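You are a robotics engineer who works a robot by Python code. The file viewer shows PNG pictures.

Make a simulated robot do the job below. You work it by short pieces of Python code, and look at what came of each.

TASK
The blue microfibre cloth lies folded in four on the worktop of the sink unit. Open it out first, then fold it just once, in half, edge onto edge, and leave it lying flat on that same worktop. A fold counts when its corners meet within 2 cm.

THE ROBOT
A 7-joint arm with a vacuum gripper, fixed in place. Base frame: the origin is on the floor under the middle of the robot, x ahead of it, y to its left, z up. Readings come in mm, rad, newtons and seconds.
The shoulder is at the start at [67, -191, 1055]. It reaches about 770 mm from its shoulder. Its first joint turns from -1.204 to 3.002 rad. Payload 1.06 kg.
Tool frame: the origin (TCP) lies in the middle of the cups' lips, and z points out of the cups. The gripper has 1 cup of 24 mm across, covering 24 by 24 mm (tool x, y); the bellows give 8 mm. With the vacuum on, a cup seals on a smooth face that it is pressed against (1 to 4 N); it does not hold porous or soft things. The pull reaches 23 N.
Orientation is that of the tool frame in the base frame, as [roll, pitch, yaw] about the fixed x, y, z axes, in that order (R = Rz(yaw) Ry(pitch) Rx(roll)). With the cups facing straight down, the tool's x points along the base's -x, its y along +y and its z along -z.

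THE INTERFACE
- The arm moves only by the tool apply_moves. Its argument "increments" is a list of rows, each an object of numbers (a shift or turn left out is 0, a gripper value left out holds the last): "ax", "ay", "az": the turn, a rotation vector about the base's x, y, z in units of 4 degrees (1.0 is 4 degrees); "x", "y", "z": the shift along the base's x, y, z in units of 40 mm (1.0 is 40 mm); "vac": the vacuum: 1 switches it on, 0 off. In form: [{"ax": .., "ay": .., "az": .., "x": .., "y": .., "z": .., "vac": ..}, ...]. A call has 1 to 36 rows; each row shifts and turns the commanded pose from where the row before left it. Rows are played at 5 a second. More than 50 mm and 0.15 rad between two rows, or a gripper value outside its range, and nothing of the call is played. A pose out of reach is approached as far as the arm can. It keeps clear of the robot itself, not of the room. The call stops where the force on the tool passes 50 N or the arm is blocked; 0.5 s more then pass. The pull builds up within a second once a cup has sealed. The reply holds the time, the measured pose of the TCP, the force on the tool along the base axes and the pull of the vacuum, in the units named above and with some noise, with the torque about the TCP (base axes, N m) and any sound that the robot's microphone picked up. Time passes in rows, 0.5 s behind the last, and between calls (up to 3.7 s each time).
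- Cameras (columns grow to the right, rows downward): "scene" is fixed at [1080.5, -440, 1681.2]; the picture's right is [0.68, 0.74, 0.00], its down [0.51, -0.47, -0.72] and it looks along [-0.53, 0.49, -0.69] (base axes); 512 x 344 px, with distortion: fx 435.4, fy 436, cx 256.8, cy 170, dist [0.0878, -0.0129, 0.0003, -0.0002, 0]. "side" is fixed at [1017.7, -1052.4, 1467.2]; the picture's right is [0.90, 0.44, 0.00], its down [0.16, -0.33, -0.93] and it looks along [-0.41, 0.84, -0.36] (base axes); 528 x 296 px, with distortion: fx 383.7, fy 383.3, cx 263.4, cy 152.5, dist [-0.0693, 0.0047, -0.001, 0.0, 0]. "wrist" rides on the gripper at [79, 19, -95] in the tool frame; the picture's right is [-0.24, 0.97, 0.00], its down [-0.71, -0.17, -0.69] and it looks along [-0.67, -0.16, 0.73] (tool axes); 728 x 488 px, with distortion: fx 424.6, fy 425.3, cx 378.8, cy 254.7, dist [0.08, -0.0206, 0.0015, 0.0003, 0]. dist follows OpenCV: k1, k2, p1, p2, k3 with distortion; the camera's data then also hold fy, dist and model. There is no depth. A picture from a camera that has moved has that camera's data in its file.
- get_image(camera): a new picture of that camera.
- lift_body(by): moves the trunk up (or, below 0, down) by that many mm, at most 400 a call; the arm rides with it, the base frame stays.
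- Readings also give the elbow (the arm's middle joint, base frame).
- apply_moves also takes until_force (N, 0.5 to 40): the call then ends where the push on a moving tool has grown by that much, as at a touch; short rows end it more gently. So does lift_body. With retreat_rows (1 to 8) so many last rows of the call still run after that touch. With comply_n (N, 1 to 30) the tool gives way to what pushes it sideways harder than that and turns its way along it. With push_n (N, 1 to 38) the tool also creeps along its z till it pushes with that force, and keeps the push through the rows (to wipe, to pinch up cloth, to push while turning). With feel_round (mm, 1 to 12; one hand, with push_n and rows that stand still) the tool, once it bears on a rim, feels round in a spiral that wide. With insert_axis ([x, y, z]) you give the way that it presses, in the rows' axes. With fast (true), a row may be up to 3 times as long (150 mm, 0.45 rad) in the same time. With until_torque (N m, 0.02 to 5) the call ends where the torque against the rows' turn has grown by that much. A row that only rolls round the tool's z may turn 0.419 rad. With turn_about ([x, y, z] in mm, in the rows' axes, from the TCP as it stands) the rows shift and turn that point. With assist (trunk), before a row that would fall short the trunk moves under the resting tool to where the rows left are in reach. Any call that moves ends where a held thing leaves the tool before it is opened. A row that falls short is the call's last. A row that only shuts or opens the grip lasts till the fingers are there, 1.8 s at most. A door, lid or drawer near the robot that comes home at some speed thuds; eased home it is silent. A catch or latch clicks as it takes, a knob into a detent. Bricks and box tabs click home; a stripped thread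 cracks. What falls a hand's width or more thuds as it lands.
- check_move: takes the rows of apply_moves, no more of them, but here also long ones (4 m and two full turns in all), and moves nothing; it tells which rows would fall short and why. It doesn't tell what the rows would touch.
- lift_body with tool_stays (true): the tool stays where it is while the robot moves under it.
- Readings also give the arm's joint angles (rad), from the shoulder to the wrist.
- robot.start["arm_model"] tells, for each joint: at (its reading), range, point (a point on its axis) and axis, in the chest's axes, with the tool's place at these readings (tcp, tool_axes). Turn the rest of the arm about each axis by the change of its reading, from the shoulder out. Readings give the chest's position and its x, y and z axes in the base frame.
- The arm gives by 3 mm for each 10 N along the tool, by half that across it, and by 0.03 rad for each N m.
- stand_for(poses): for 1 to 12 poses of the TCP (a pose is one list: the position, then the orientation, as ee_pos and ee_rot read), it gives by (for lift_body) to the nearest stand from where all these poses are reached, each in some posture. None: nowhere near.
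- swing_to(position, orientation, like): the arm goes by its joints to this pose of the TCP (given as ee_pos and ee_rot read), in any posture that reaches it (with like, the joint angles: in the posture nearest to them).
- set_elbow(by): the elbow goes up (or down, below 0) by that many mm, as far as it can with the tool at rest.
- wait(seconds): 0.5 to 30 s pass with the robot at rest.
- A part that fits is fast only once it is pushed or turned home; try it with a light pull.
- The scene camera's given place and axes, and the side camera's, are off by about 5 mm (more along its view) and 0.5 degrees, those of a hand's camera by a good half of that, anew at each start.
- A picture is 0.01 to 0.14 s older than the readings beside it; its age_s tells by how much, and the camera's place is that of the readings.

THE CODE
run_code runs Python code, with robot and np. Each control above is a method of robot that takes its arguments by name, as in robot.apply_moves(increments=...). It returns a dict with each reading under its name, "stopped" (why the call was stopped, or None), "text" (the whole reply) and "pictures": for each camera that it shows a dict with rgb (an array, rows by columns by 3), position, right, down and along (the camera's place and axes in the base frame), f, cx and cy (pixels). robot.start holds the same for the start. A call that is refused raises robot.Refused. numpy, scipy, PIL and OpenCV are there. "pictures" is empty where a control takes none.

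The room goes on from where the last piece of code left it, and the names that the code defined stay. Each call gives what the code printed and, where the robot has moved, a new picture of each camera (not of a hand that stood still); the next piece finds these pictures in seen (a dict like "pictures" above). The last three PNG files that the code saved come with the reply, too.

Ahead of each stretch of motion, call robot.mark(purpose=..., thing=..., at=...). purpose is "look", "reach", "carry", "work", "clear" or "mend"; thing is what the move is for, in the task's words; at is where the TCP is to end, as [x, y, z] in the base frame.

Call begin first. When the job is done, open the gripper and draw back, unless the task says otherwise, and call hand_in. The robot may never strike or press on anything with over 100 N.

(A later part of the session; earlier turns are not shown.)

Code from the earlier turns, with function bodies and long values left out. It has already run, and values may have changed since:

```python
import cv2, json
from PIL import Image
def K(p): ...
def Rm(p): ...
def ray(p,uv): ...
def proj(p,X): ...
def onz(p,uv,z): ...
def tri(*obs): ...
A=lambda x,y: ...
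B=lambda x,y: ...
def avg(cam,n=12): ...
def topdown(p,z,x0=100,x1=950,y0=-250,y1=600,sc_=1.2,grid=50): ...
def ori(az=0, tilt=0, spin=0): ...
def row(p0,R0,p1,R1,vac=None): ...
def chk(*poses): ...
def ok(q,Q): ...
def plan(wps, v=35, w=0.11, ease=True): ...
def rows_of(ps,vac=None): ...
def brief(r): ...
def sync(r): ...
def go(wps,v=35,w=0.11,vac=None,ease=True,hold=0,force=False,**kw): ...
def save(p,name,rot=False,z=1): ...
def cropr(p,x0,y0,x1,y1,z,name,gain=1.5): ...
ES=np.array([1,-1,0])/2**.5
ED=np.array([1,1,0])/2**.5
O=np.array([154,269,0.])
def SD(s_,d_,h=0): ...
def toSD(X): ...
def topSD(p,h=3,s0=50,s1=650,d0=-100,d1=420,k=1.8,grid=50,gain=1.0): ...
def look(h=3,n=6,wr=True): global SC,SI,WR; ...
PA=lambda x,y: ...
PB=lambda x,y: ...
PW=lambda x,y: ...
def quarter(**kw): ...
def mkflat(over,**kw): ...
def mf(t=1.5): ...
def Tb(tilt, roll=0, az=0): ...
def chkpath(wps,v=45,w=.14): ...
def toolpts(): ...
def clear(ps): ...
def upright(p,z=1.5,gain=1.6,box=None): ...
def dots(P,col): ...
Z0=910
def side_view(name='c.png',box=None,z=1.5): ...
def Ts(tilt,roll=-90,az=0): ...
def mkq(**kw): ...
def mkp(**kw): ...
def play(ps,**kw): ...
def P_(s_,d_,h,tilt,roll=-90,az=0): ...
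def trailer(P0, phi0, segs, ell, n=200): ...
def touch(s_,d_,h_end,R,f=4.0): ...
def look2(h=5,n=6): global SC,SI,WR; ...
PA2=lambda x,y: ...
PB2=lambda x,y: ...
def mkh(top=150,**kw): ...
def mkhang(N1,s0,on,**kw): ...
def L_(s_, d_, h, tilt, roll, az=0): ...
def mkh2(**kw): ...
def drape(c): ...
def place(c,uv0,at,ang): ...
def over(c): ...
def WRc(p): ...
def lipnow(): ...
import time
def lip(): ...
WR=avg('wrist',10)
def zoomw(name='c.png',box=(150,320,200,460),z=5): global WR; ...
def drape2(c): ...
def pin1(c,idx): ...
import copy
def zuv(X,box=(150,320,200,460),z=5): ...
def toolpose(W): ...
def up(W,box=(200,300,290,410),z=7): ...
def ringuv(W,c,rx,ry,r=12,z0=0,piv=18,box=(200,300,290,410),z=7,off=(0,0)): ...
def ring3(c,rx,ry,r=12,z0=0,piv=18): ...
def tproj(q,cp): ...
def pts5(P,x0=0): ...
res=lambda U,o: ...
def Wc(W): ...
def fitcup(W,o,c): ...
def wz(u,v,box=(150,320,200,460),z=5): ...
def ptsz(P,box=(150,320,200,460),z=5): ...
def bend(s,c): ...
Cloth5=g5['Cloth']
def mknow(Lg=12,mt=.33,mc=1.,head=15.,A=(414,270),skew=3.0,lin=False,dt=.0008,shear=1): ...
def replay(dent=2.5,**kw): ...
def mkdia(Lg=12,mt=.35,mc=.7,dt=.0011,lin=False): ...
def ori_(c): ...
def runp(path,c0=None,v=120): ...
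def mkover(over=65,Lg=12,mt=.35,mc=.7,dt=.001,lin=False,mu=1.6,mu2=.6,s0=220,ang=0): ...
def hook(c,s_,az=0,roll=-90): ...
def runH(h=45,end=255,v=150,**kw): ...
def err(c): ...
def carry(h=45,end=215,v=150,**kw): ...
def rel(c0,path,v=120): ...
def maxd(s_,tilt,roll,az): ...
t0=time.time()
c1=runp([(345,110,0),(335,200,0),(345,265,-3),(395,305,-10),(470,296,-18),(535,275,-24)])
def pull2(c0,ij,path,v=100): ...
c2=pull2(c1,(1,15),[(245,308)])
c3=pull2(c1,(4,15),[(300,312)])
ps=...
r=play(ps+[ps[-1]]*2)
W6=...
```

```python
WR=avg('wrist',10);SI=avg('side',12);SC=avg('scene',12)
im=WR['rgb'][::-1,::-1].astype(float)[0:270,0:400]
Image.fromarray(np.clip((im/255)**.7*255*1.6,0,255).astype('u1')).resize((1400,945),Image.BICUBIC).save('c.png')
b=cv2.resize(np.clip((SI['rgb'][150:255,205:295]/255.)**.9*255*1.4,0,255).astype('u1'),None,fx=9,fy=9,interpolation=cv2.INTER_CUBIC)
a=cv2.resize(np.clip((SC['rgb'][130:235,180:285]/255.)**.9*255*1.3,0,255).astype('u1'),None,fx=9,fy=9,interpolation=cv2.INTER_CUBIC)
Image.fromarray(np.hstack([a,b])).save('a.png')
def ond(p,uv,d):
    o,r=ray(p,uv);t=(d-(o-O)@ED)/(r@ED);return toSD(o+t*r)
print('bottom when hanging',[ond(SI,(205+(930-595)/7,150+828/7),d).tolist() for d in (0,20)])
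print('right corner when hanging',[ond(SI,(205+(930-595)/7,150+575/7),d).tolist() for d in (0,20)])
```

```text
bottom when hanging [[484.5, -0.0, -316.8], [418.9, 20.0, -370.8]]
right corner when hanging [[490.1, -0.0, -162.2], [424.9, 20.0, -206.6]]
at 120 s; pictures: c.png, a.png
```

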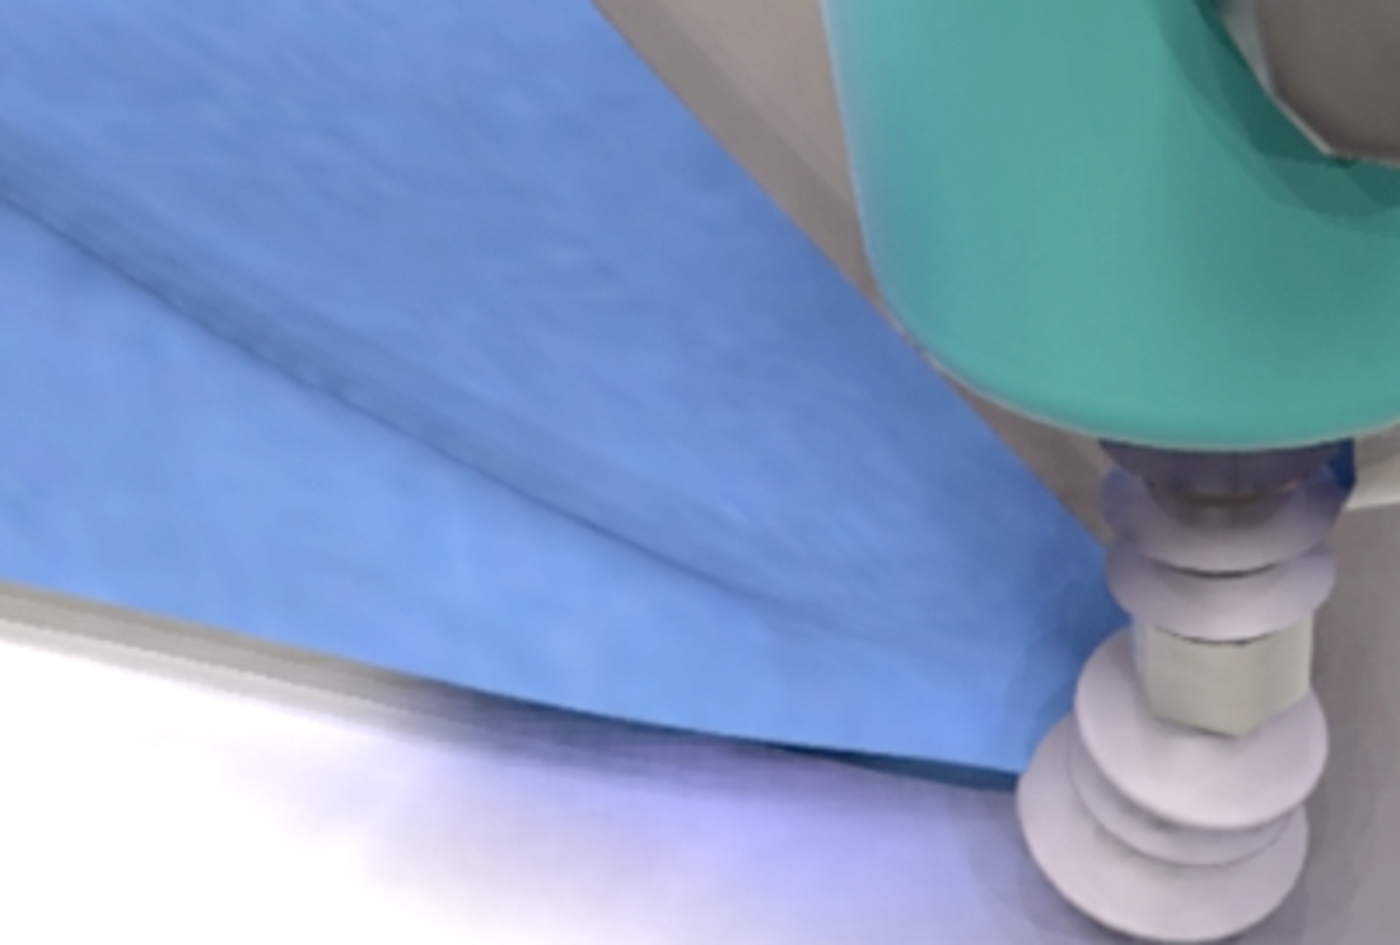

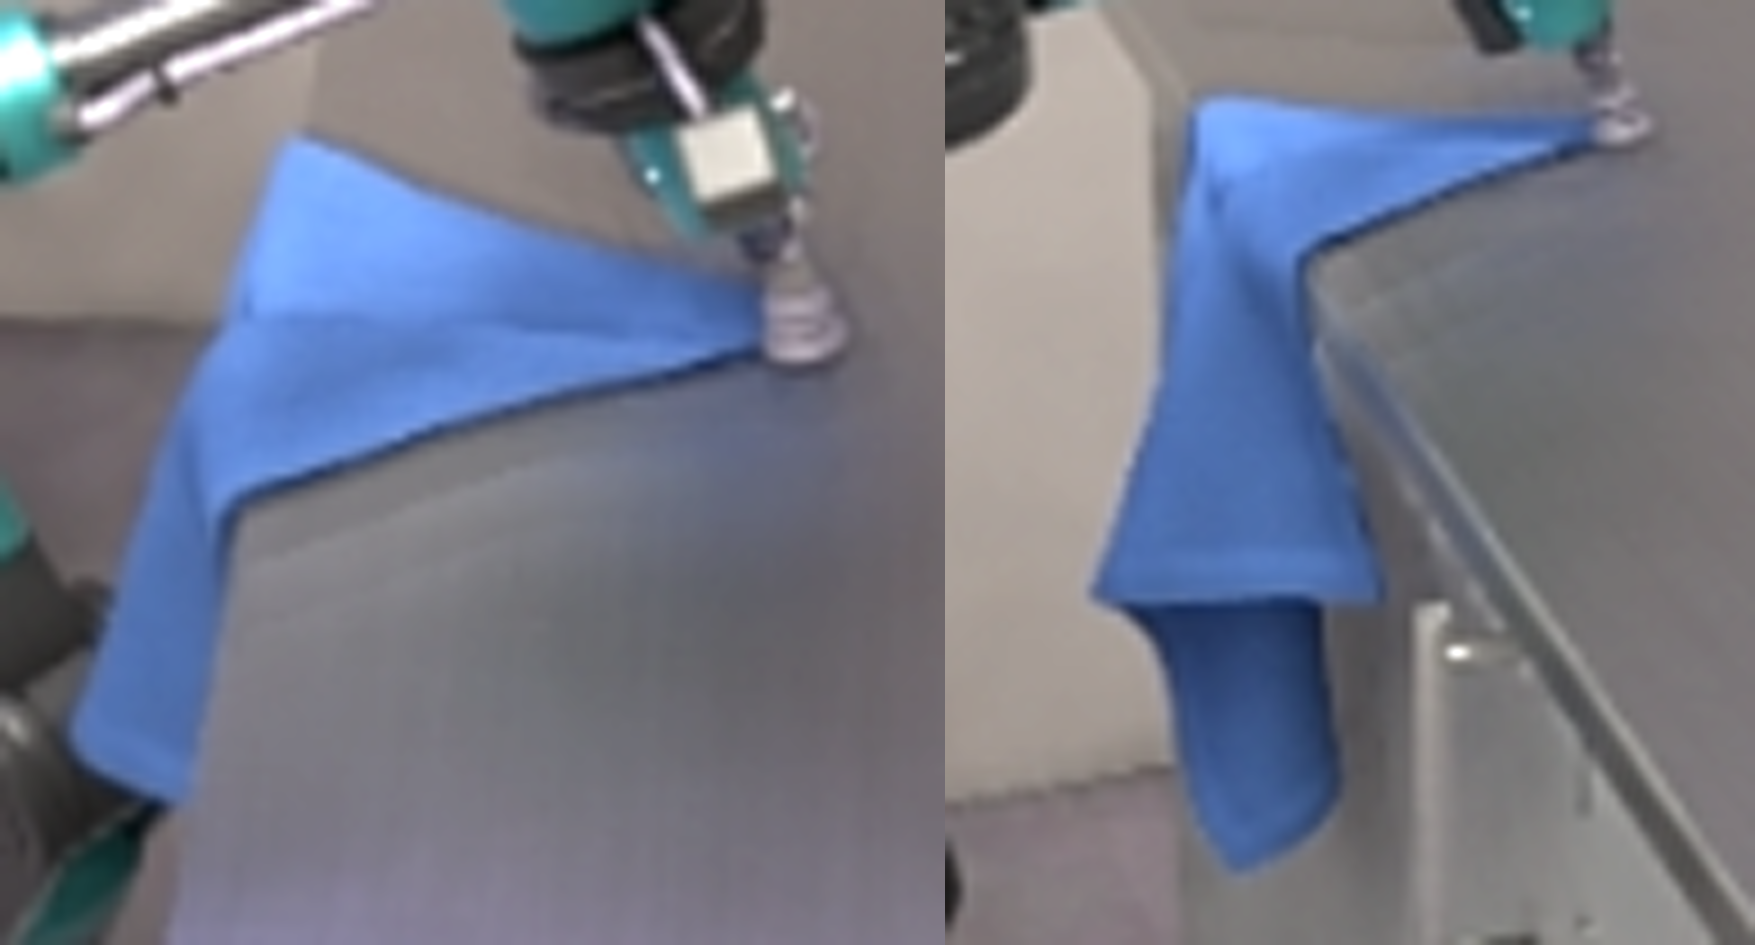

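```python
def ons(p,uv,s_):
    o,r=ray(p,uv);t=(s_-(o-O)@ES)/(r@ES);return toSD(o+t*r)
B=lambda u,v:(205+(u-945+.5)/9-.5,150+(v+.5)/9-.5);A=lambda u,v:(180+(u+.5)/9-.5,130+(v+.5)/9-.5)
print('bottom',[ons(SI,B(1240,875),s_).tolist() for s_ in (320,350,380)])
print('right corner',[ons(SI,B(1385,600),s_).tolist() for s_ in (420,450,480)])
X,e=tri((SI,B(1093,598)),(SC,A(70,745)));print('lobe',toSD(X),e)
print('left at edge',toSD(onz(SC,A(292,133),Z0+3)),toSD(onz(SI,B(1205,97),Z0+3)),'right at edge',toSD(onz(SC,A(240,500),Z0+2)),toSD(onz(SI,B(1305,252),Z0+2)))
def mkdia(Lg=12,mt=.35,mc=.7,dt=.0011,lin=False,shear=1):
    c=Cloth5(N=17,L=320,th=4.,mt=mt,mc=mc,mu=1.6,shear=shear,dt=dt,Lg=Lg);c.lin=lin
    place(c,np.array([320,320.]),np.array([345,58.]),45);c.x+=np.random.RandomState(0).randn(*c.x.shape)*.05
    c.put(np.r_[c.x[-1,-2,:2],3],Ts(0,-225,0));pin1(c,[16*17+15,16*17+16]);c.damp=6;c.move(t=1.2);c.damp=2;return c
cs=[]
for sh in (.1,.03,.01):
    c=mkdia(shear=sh);w=lambda:[np.interp(0,c.x[-1,:,1],c.x[-1,:,0]).round(),np.interp(0,c.x[:,-1,1],c.x[:,-1,0]).round()]
    print(sh,c.corners().tolist());c.move(c.p+[-10,108,0],v=90);c.move(t=.5);print('  ',c.corners().tolist(),[c.x[-1,k].round().tolist() for k in (12,8)],[c.x[k,-1].round().tolist() for k in (12,8)]);cs.append(c)
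Image.fromarray(np.vstack([np.hstack([c.draw(c.frames[k],v,W=300,c=(350,40,-120 if v[1]<80 else 0),k=.55) for c in cs for k in(0,-1)]) for v in((-20,25),(-90,30),(-90,89.9))])).save('a.png')
```

```text
bottom [[320.0, -12.2, -332.3], [350.0, -19.9, -310.5], [380.0, -27.5, -288.7]]
right corner [[420.0, 24.4, -144.4], [450.0, 15.1, -125.7], [480.0, 5.9, -107.0]]
lobe [ 365.6  -76.5 -158.7] [np.float64(5.3), np.float64(5.3)]
left at edge [265.8  -3.9   3. ] [242.9   2.7   3. ] right at edge [417.9  -0.7   2. ] [ 4.017e+02 -1.000e-01  2.000e+00]
0.1 [[349.0, 17.0, -418.0], [303.0, 16.0, -249.0], [387.0, 19.0, -246.0], [345.0, 58.0, 2.0]]
   [[349.0, -17.0, -322.0], [185.0, 24.0, -124.0], [511.0, 26.0, -106.0], [335.0, 166.0, 2.0]] [[389.0, 97.0, 2.0], [440.0, 31.0, 2.0]] [[289.0, 93.0, 2.0], [242.0, 25.0, 2.0]]
0.03 [[351.0, -27.0, -443.0], [217.0, -14.0, -242.0], [470.0, 6.0, -241.0], [345.0, 58.0, 2.0]]
   [[384.0, -37.0, -352.0], [242.0, -54.0, -141.0], [410.0, -36.0, -162.0], [335.0, 166.0, 2.0]] [[372.0, 83.0, 2.0], [389.0, -1.0, -9.0]] [[315.0, 81.0, 2.0], [286.0, 4.0, -0.0]]
0.01 [[355.0, 13.0, -485.0], [330.0, 27.0, -260.0], [359.0, 40.0, -253.0], [345.0, 58.0, 2.0]]
   [[347.0, -5.0, -385.0], [276.0, 43.0, -150.0], [404.0, 54.0, -140.0], [335.0, 166.0, 2.0]] [[365.0, 88.0, 2.0], [376.0, 7.0, 1.0]] [[323.0, 82.0, 2.0], [310.0, 1.0, -3.0]]
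at 120 s; pictures: a.png
```

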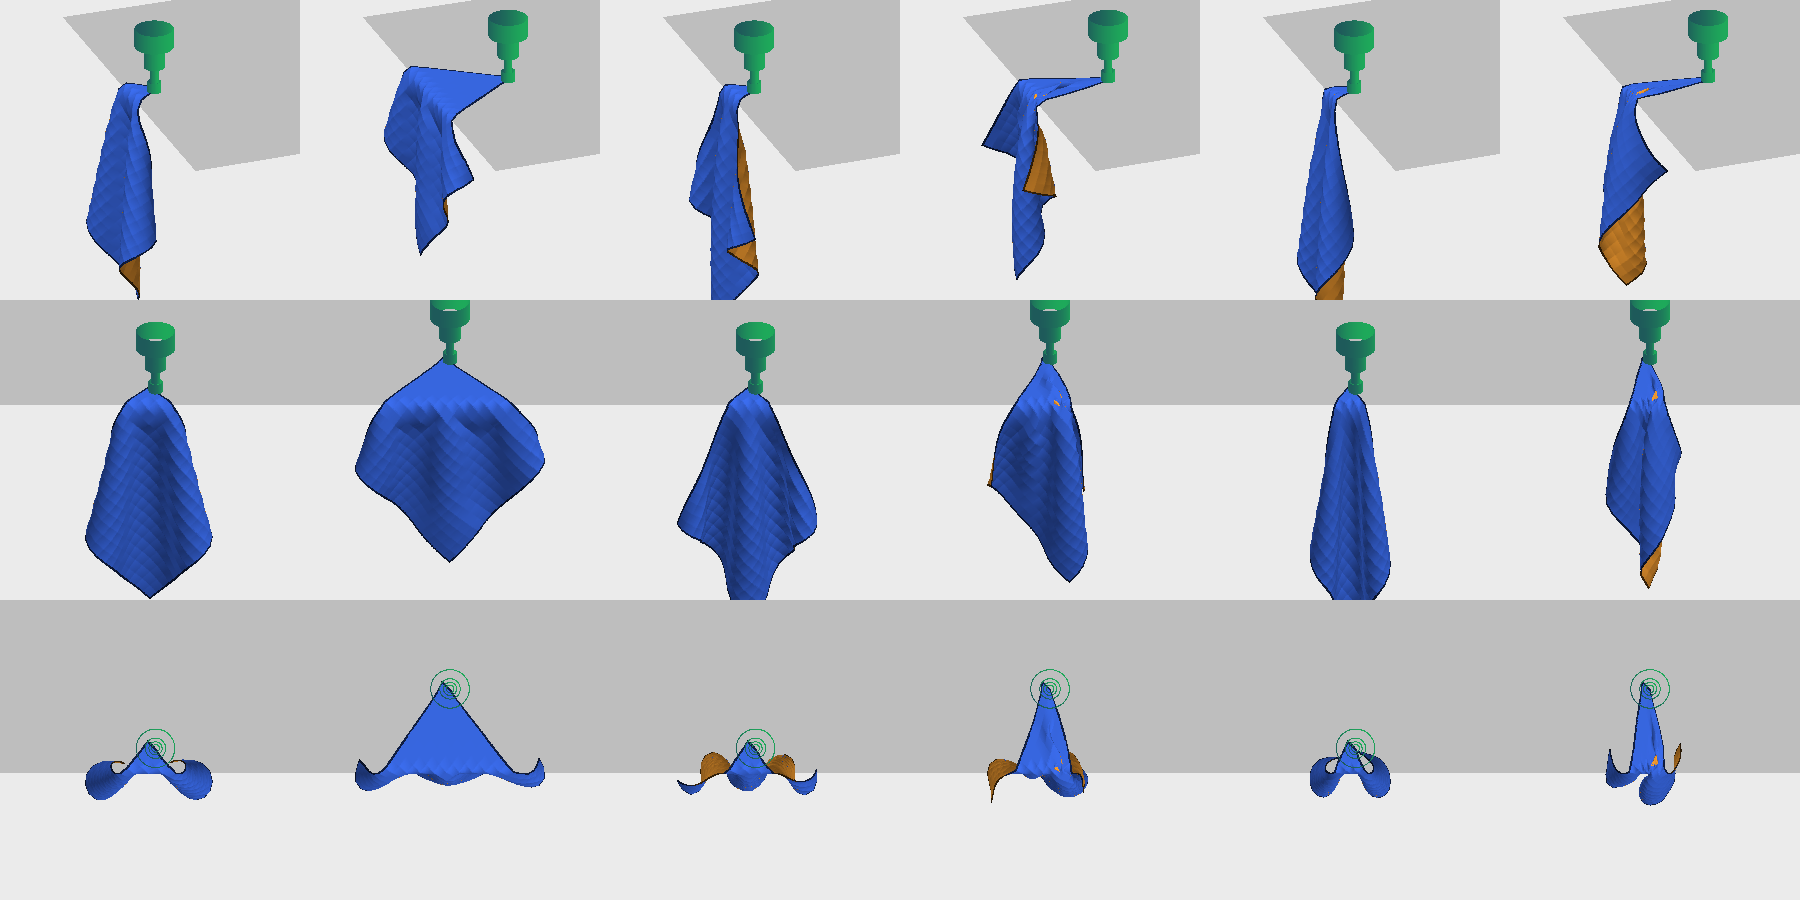

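```python
t0=time.time();cs=[]
for sh,Lg in ((.05,12),(.04,10),(.04,14)):
    c=mkdia(shear=sh,Lg=Lg);c.move(c.p+[-10,108,0],v=90);c.move(t=.5);c.frames=[];c.snap()
    print(sh,Lg,c.corners().tolist(),[c.x[-1,k].round().tolist() for k in (12,8)],[c.x[k,-1].round().tolist() for k in (12,8)])
    c=runp([(338,210,0),(345,265,-3),(395,305,-10),(470,296,-18),(520,280,-24)],c,v=100);c.pin=None;c.put([300,-200,300]);c.move(t=.4);print('  ',c.corners().tolist());cs.append(c)
Image.fromarray(np.vstack([c.sheet(views=((-40,35),(-90,89.9)),n=7,W=260,c=(380,100,-20),k=.42) for c in cs])).save('a.png')
```

```text
0.05 12 [[344.0, -29.0, -341.0], [226.0, -56.0, -136.0], [447.0, -60.0, -122.0], [335.0, 166.0, 2.0]] [[381.0, 89.0, 2.0], [422.0, 15.0, 1.0]] [[302.0, 84.0, 2.0], [271.0, 7.0, 1.0]]
[[285.0, -1.0, -118.0], [207.0, 197.0, 2.0], [589.0, -2.0, -18.0], [513.0, 299.0, 2.0]] (np.float64(12.8), np.float64(-70.8)) 8
   [[282.0, -2.0, -120.0], [198.0, 192.0, 2.0], [590.0, -6.0, -33.0], [506.0, 280.0, 2.0]]
0.04 10 [[344.0, -41.0, -347.0], [247.0, -52.0, -144.0], [423.0, -52.0, -133.0], [335.0, 166.0, 2.0]] [[378.0, 88.0, 2.0], [409.0, 10.0, 1.0]] [[306.0, 83.0, 2.0], [280.0, 4.0, -1.0]]
[[286.0, -1.0, -124.0], [209.0, 192.0, 2.0], [587.0, -2.0, -18.0], [513.0, 299.0, 2.0]] (np.float64(12.1), np.float64(-69.6)) 18
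   [[283.0, -2.0, -129.0], [195.0, 183.0, 2.0], [588.0, -3.0, -37.0], [502.0, 274.0, 2.0]]
0.04 14 [[347.0, -38.0, -346.0], [229.0, -57.0, -139.0], [435.0, -65.0, -122.0], [335.0, 166.0, 2.0]] [[378.0, 89.0, 2.0], [415.0, 13.0, 1.0]] [[304.0, 83.0, 2.0], [280.0, 4.0, -0.0]]
[[287.0, -0.0, -125.0], [209.0, 191.0, 2.0], [588.0, -3.0, -18.0], [513.0, 299.0, 2.0]] (np.float64(12.3), np.float64(-69.5)) 27
   [[284.0, -3.0, -130.0], [195.0, 182.0, 2.0], [589.0, -3.0, -37.0], [502.0, 274.0, 2.0]]
at 120 s; pictures: a.png
```

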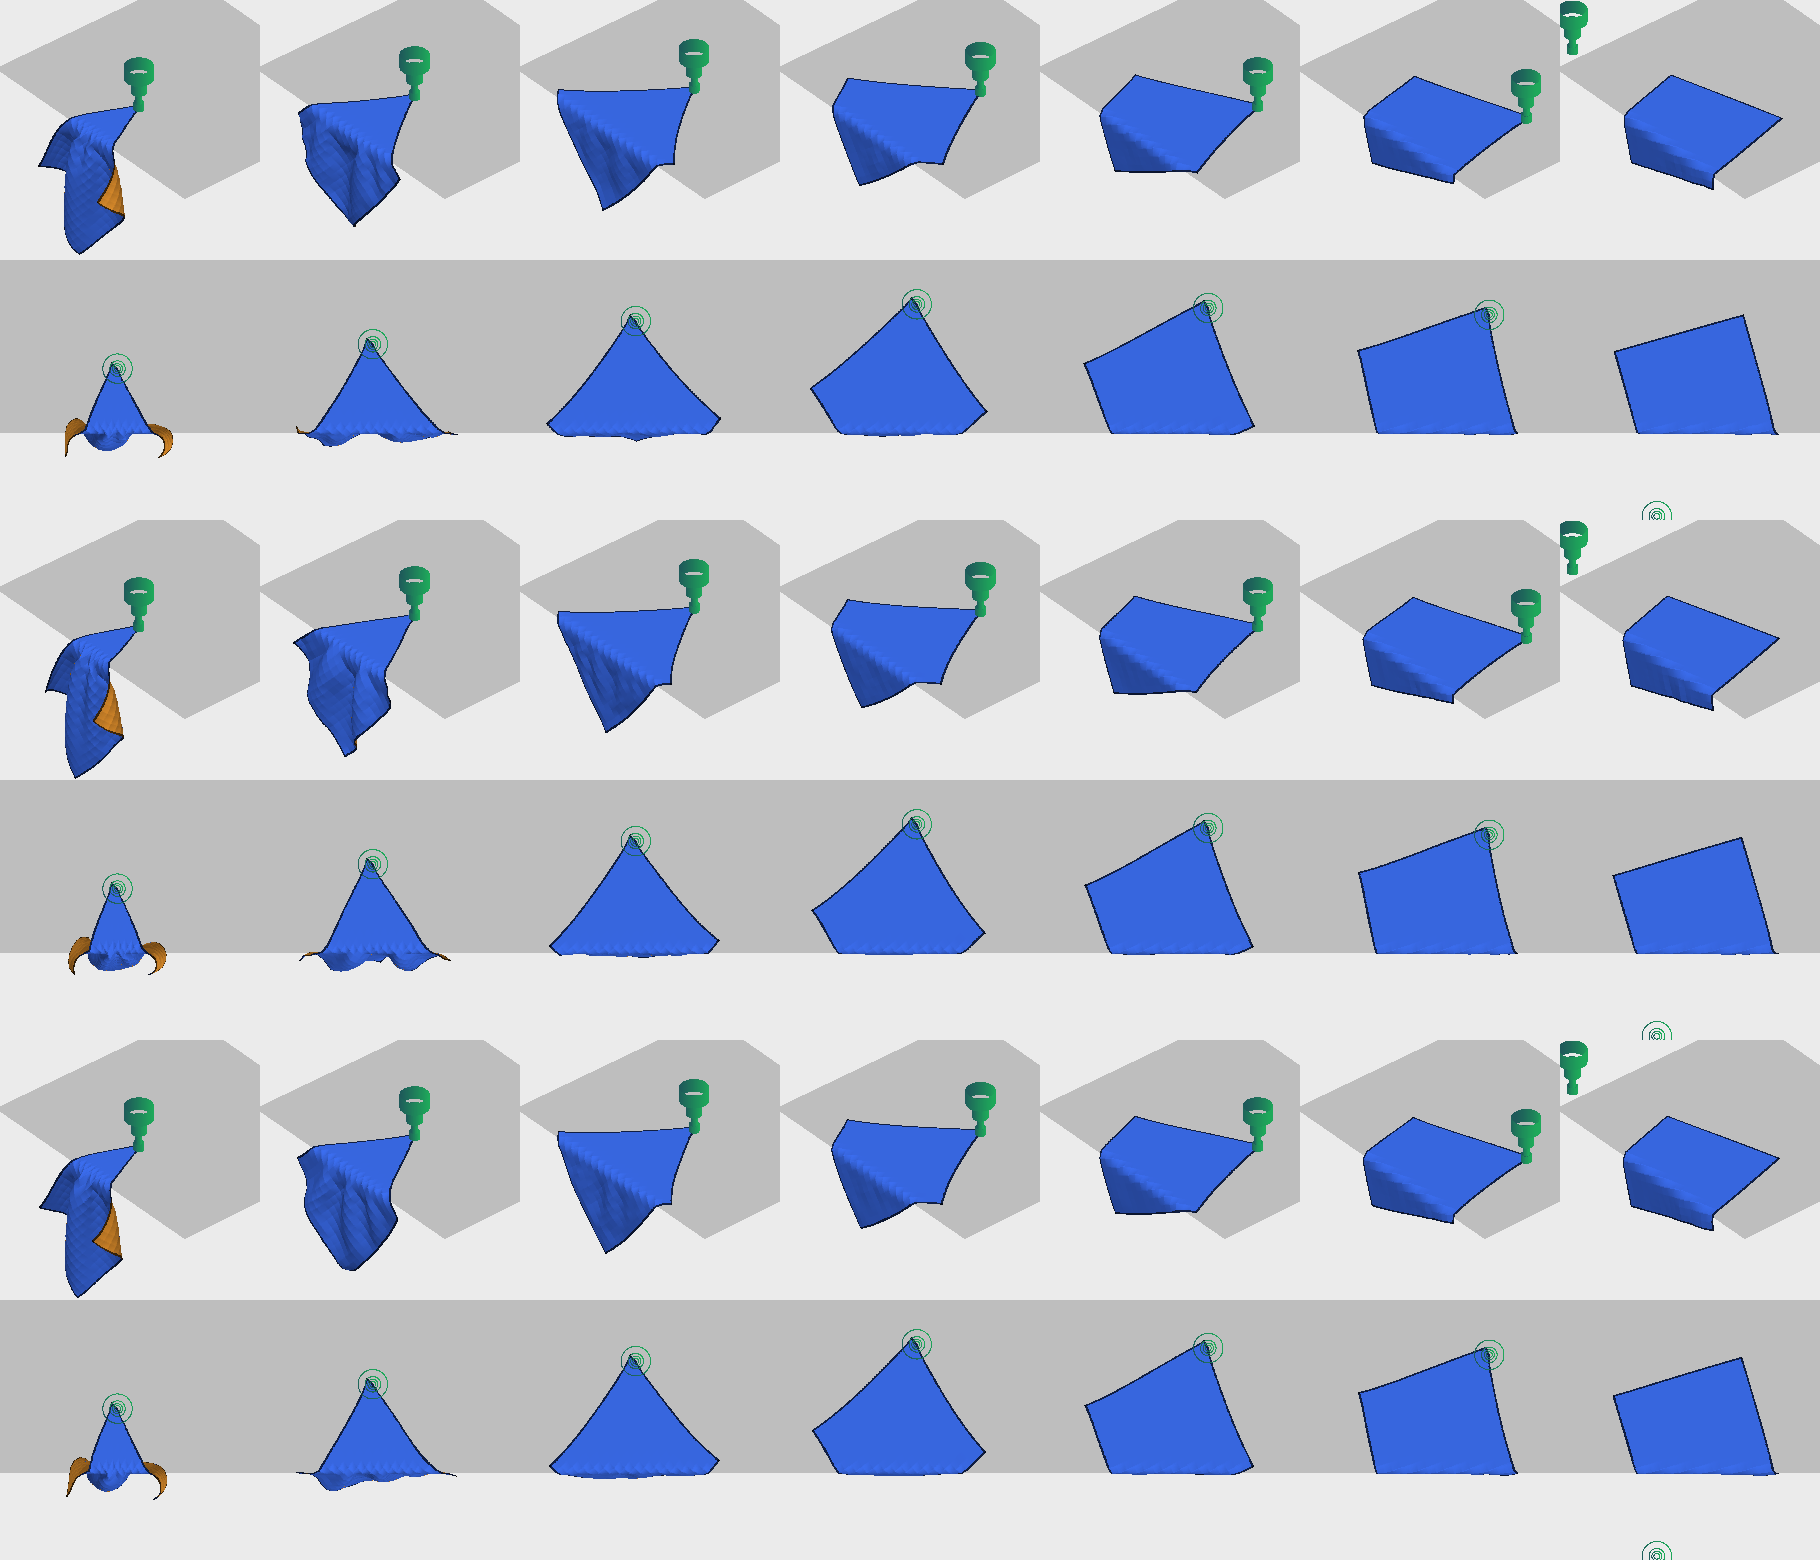

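```python
o6=ptsz([(453,390),(470,455),(520,525),(600,578),(690,598),(770,583),(830,545),(860,490),(868,435)])
X6=fitcup(W6,o6,5.0)
for nm,pts,h in [('edge top',[(0,297),(200,320),(460,352)],4),('far edge',[(552,0),(575,35)],4)]:
    print(nm,[toSD(onz(Wc(W6),wz(*q),Z0+h))[:2].tolist() for q in pts])
wps=[L_(338,205,-5.2,34,-217,-19),L_(340,255,-5,41,-221,-16),L_(352,292,-4.6,48,-225,-14)]
ps=plan(wps,v=16,w=.08)
robot.mark(purpose='work',thing='open out the cloth',at=list(map(float,ps[-1][0])))
r=play(ps+[ps[-1]]*2)
if r:
    print(lip());look2(4);W7=WR
```

```text
tcp [346.3 158.5   1.2] c 4.8 swivel [-12.   -9.7] tilt 15.2 low [338.1 142.5   0.6] ctr [345.1 151.8   3.7] [ 0.   0.7  0.6  0.2  0.7  0.3  0.2  0.6  0.3 -0.4]
edge top [[358.8, 118.9], [354.5, 127.6], [348.5, 140.1]]
far edge [[325.0, 134.7], [326.3, 136.9]]
{'stopped': None, 'time_s': 122.4, 'ee_pos': [614.2, 229.3, 917.2], 'ee_rot': [-2.482, -0.546, -0.435], 'contact_force': [-1.6, -1.8, 5.7], 'pull': 0.1, 'joint angles': [2.011, -0.3, -1.339, 0.609, -2.149, 0.885, 1.239], 'elbow': [344.9, -75.5, 1044.1]}
  > mean force: [-1.2, -1.19, 5.24]
  > joints allow a turn about the tool's z of: [1.745, -4.189]
at [353.5 297.3   7.2]
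[351.1 289.6  -1.6]
at 123 s; pictures: scene, wrist, side, a.png, b.png, c.png
```

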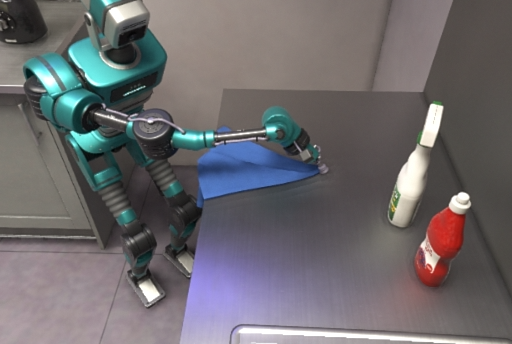

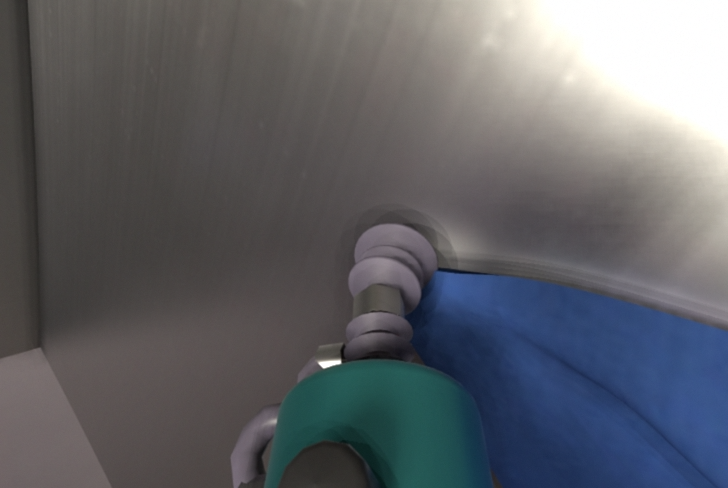

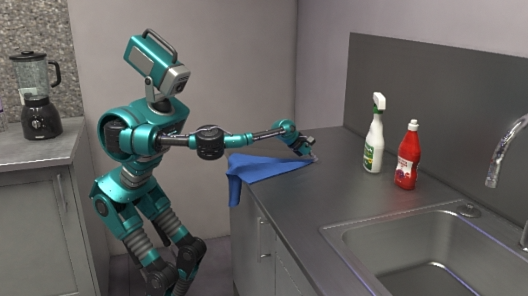

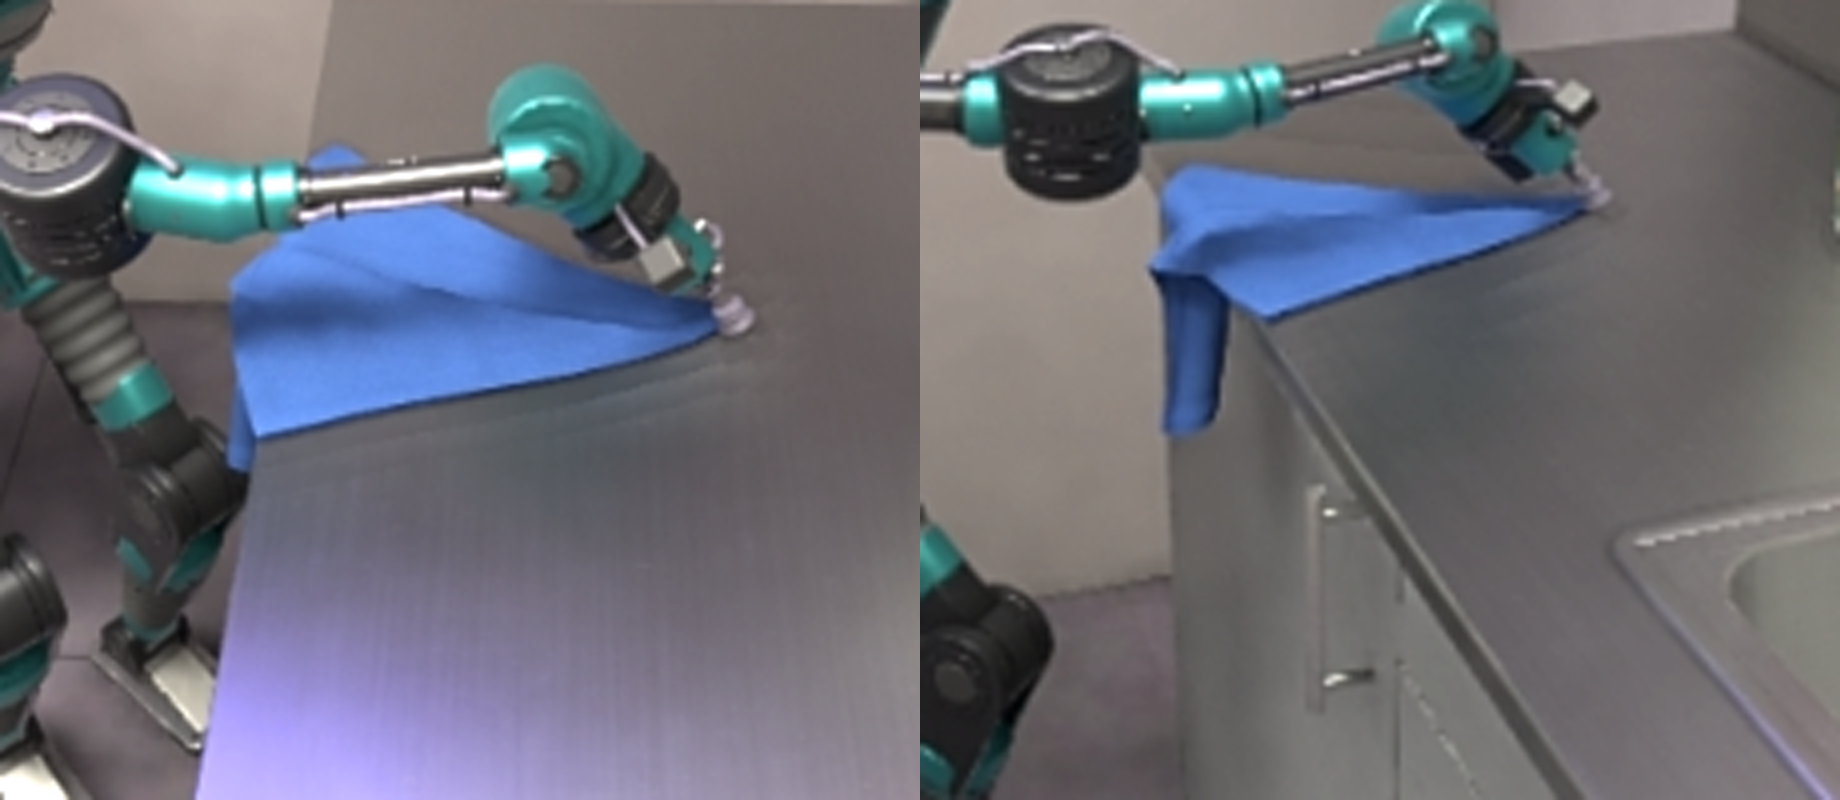

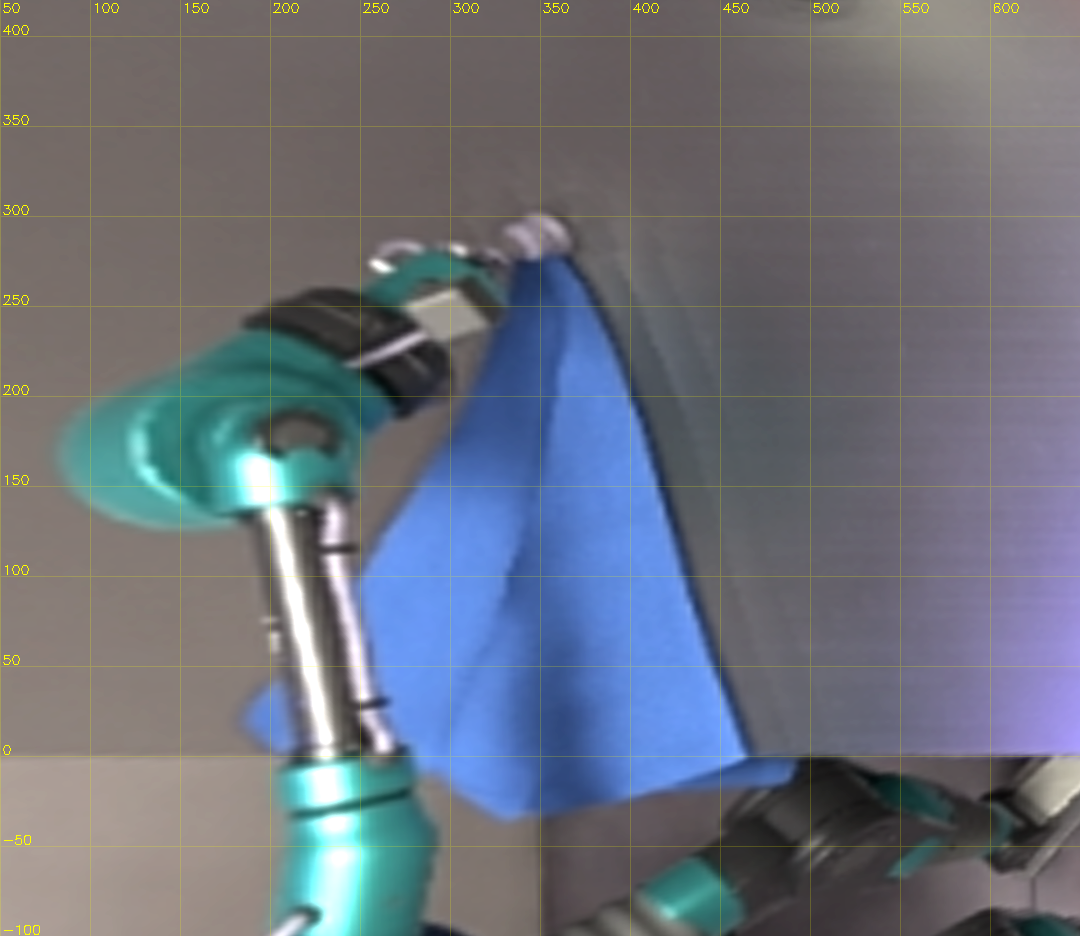

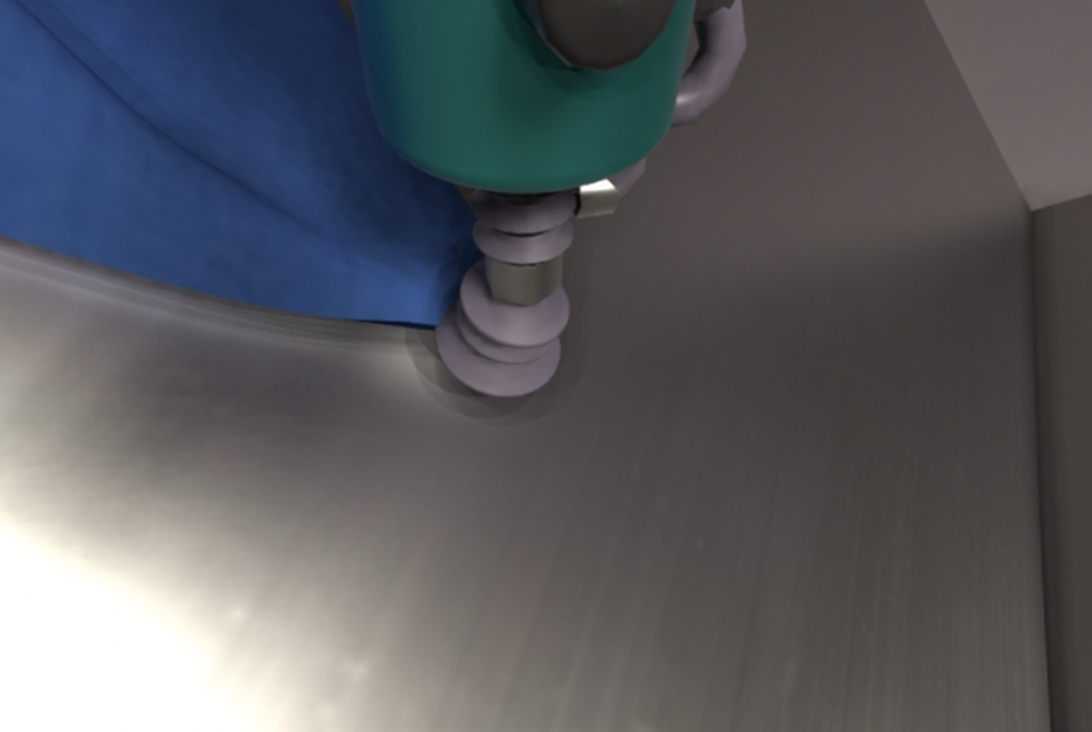

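```python
X,e=tri((SI,PB2(1195,432)),(SC,PA2(240,467)));print('tail',toSD(X),e)
X,e=tri((SI,PB2(1150,268)),(SC,PA2(231,288)));print('ridge end',toSD(X),e)
for s_,az in ((220,4),(150,10),(110,14)): print(s_,az,[(t,maxd(s_,t,-225,az)) for t in (46,50)])
wps=[L_(335,300,-3.4,49,-225,-9),L_(285,302,-3.2,49,-225,-2),L_(220,294,-3.2,49,-225,4),L_(160,278,-3.2,49,-225,10)]
print(chkpath(wps))
```

```text
tail [ 386.1  -32.8 -112.2] [np.float64(1.9), np.float64(1.9)]
ridge end [309.5 -41.8 -17.8] [np.float64(3.6), np.float64(3.6)]
220 4 [(46, 283), (50, 291)]
150 10 [(46, 244), (50, 255)]
110 14 [(46, 212), (50, 228)]
would fall short: row 3, 4 (row 3: joint 2 at its end (1 is at the shoulder); short by 20.0 mm and 0.035 rad; no clear posture reaches the last pose from here; it does with the tool turned by [0.227, 0.0, 0.14] rad about the base axes; with assist the robot looks for a place from which the rows are in reach)
at 123 s; pictures: scene, wrist, side
```

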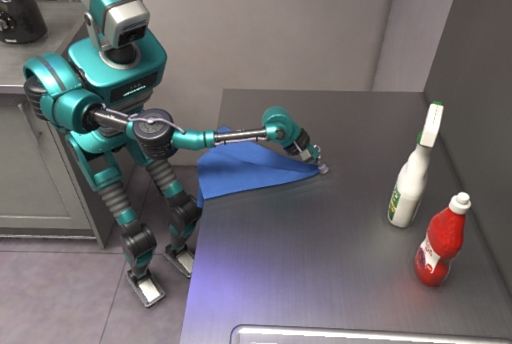

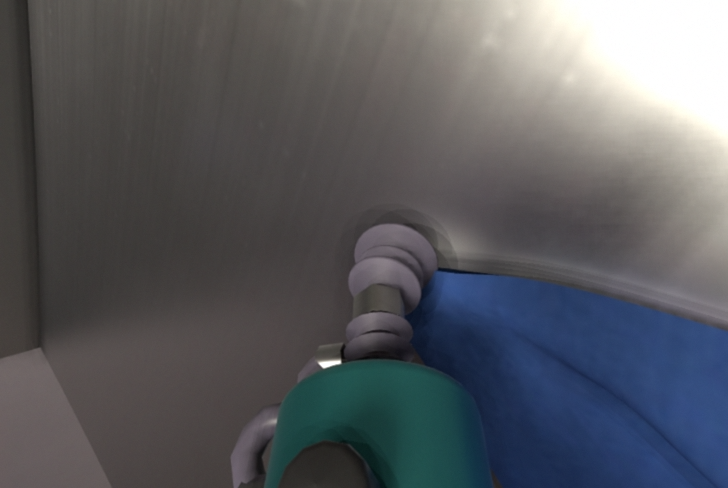

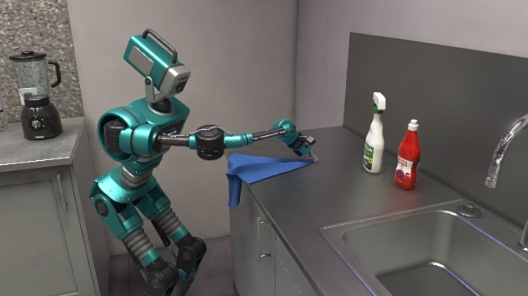

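```python
def maxd(s_,tilt,roll,az,h=-4,via=None):
    lo,hi=150,400
    for _ in range(6):
        m=(lo+hi)/2
        t=chkpath((via or [])+[L_(s_,m,h,tilt,roll,az)])
        if 'every row is in reach' in t: lo=m
        else: hi=m
    return round(lo)
for s_ in (280,220,160,120): print(s_,[(az,maxd(s_,50,-225,az)) for az in (5,15,25,35,45)])
def mkpleat(Lg=12,mt=.35,mc=.7,shear=.15,dt=.001):
    c=Cloth5(N=17,L=320,th=4.,mt=mt,mc=mc,mu=1.6,shear=shear,dt=dt,Lg=Lg)
    u=320-c.uv;r=np.hypot(u[...,0],u[...,1]);th=np.degrees(np.arctan2(u[...,1],u[...,0]))-45  # -45 left edge .. +45 right edge
    # cross-section on the unit sphere: heading and height against material angle
    t=np.linspace(-45,45,901);ps=np.interp(t,[-45,-3,4,14,23,45],[0,0,180,172,-18,-18]);ps=np.radians(ps)
    a=np.cumsum(np.cos(ps))*.1;z=np.cumsum(np.sin(ps))*.1;z=np.maximum(z,0)
    a=a-a[0]-31;A=np.radians(np.interp(th,t,a));Z=np.radians(np.interp(th,t,z))
    c.x[...,0]=345+r*np.sin(A)*np.cos(Z);c.x[...,1]=300-r*np.cos(A)*np.cos(Z);c.x[...,2]=2+r*np.sin(Z)
    print('edges',a[0],a[-1])
    y=c.x[...,1].copy();z=c.x[...,2].copy();rr=10+z;k=y<10;a=np.clip((10-y)/25,0,1.3);rest=np.maximum(10-y-25*1.3,0)
    c.x[...,1]=np.where(k,10-(rr+0*a)*np.sin(a)-rest*np.cos(1.3),y);c.x[...,2]=np.where(k,-10+rr*np.cos(a)-rest*np.sin(1.3),z)
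    c.put(np.r_[c.x[-1,-1,:2]-[0,14],3],Ts(0,-225,0));pin1(c,[16*17+16]);c.snap();c.damp=10;c.move(t=.7);c.damp=2;return c
t0=time.time();cP=mkpleat();print(cP.corners().tolist())
c=runp([(285,300,8),(220,292,20),(165,275,32)],cP,v=100)
Image.fromarray(c.sheet(views=((-20,40),(-90,20),(-90,89.9)),n=6,W=300,c=(300,100,-20),k=.5)).save('a.png')
```

```text
280 [(5, 314), (15, 310), (25, 306), (35, 295), (45, 279)]
220 [(5, 295), (15, 298), (25, 295), (35, 291), (45, 279)]
160 [(5, 255), (15, 267), (25, 271), (35, 267), (45, 263)]
120 [(5, 220), (15, 236), (25, 244), (35, 248), (45, 244)]
edges -31.0 23.169513724296394
[[399.0, -63.0, -104.0], [181.0, 26.0, 2.0], [430.0, 11.0, 21.0], [345.0, 300.0, 2.0]]
[[415.0, -13.0, -29.0], [175.0, -4.0, -37.0], [390.0, 87.0, 20.0], [158.0, 287.0, 2.0]] (np.float64(49.7), np.float64(2.7)) 6
at 123 s; pictures: scene, wrist, side, a.png
```

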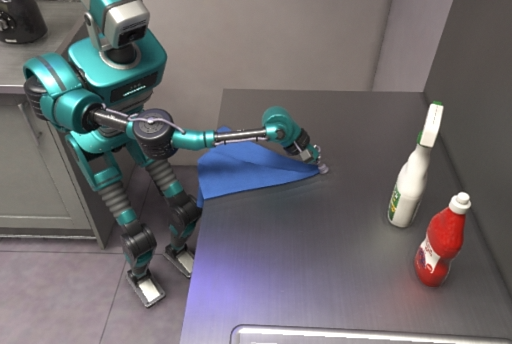

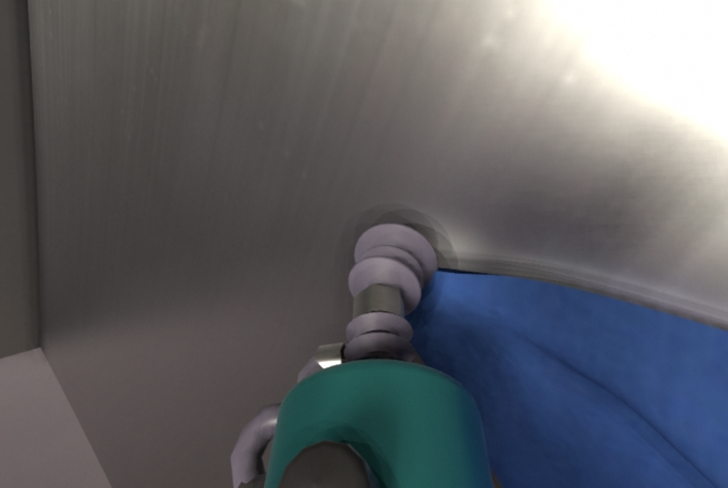

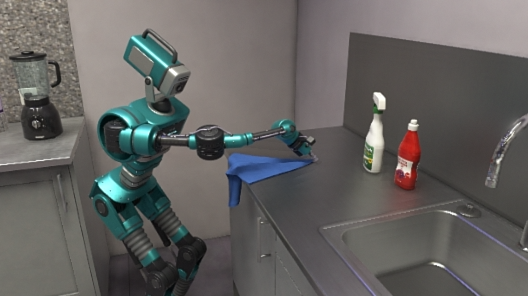

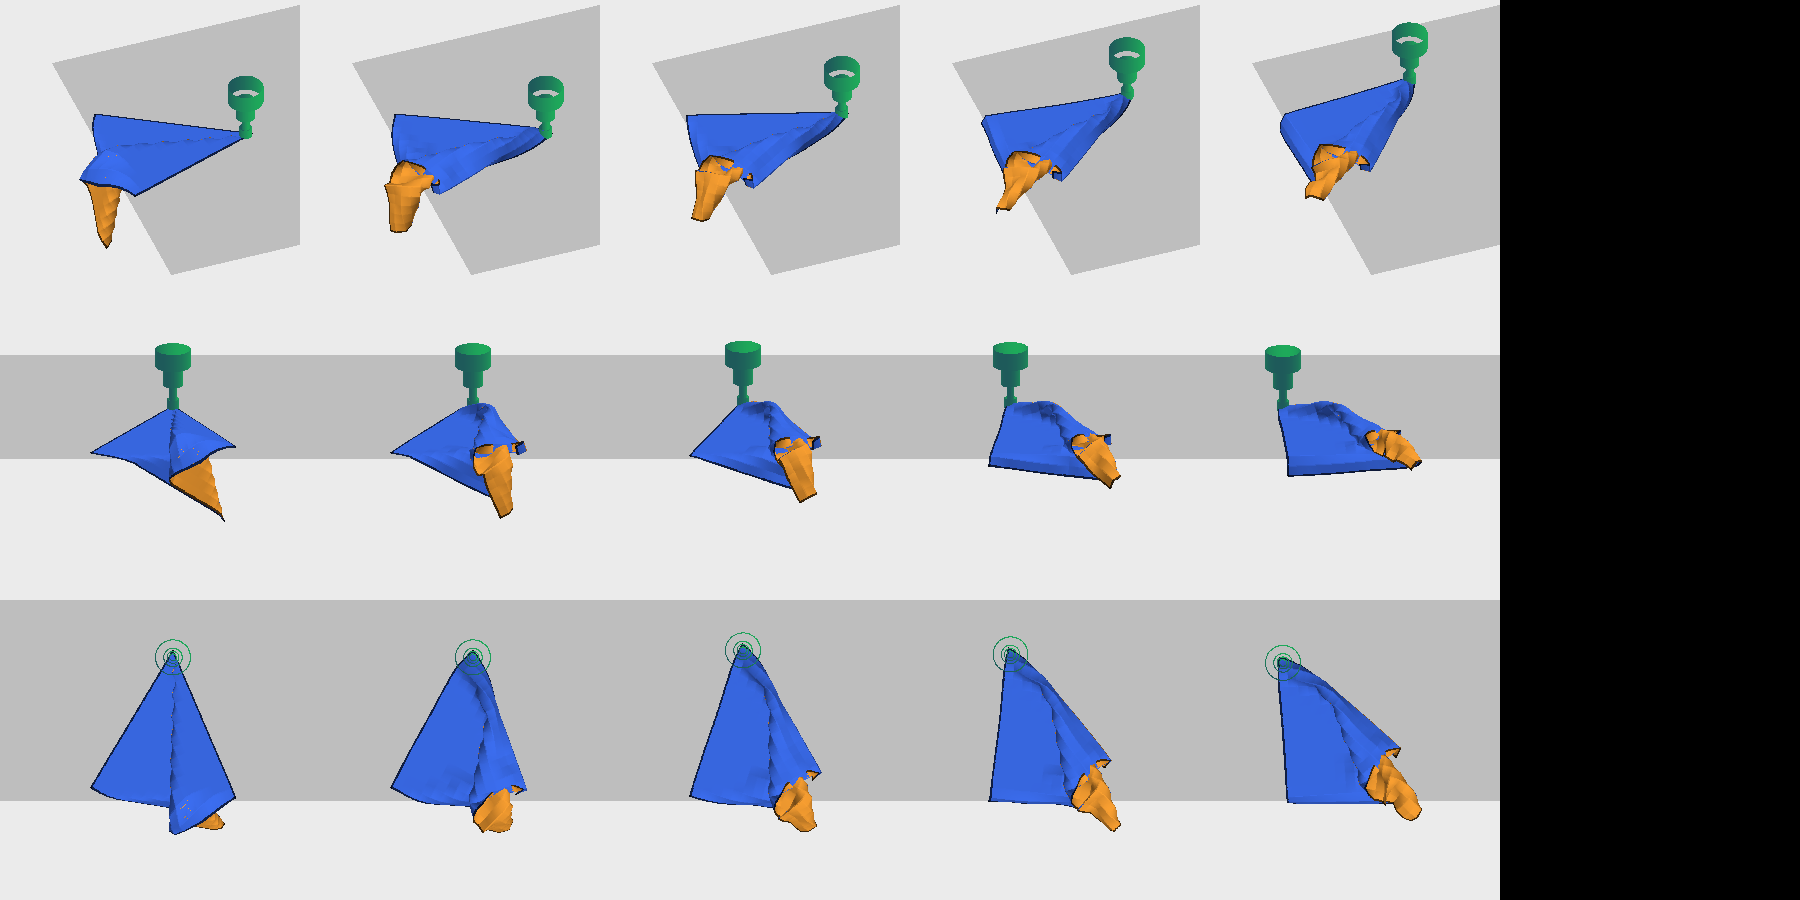

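```python
wps=[L_(335,300,-3.4,49,-225,-8),L_(285,303,-3.0,50,-225,3),L_(230,291,-3.0,50,-225,14),L_(185,275,-3.0,50,-225,22)]
ps=plan(wps,v=16,w=.08)
robot.mark(purpose='work',thing='open out the cloth',at=list(map(float,ps[-1][0])))
r=play(ps+[ps[-1]]*2)
if r:
    print(lip());look2(4);W8=WR
```

```text
{'stopped': None, 'time_s': 125.8, 'ee_pos': [480.9, 337.7, 918.6], 'ee_rot': [-2.443, -0.568, 0.172], 'contact_force': [0.9, -0.4, 2.9], 'pull': 0.0, 'joint angles': [1.876, -0.386, -1.26, 0.775, -1.911, 0.829, 0.691], 'elbow': [334.0, -57.0, 1011.1]}
  > mean force: [0.56, -0.58, 3.3]
  > joints allow a turn about the tool's z of: [2.269, -3.665]
at [182.6 279.7   8.6]
[185.1 272.4  -0.6]
at 126 s; pictures: scene, wrist, side, a.png, b.png, c.png
```

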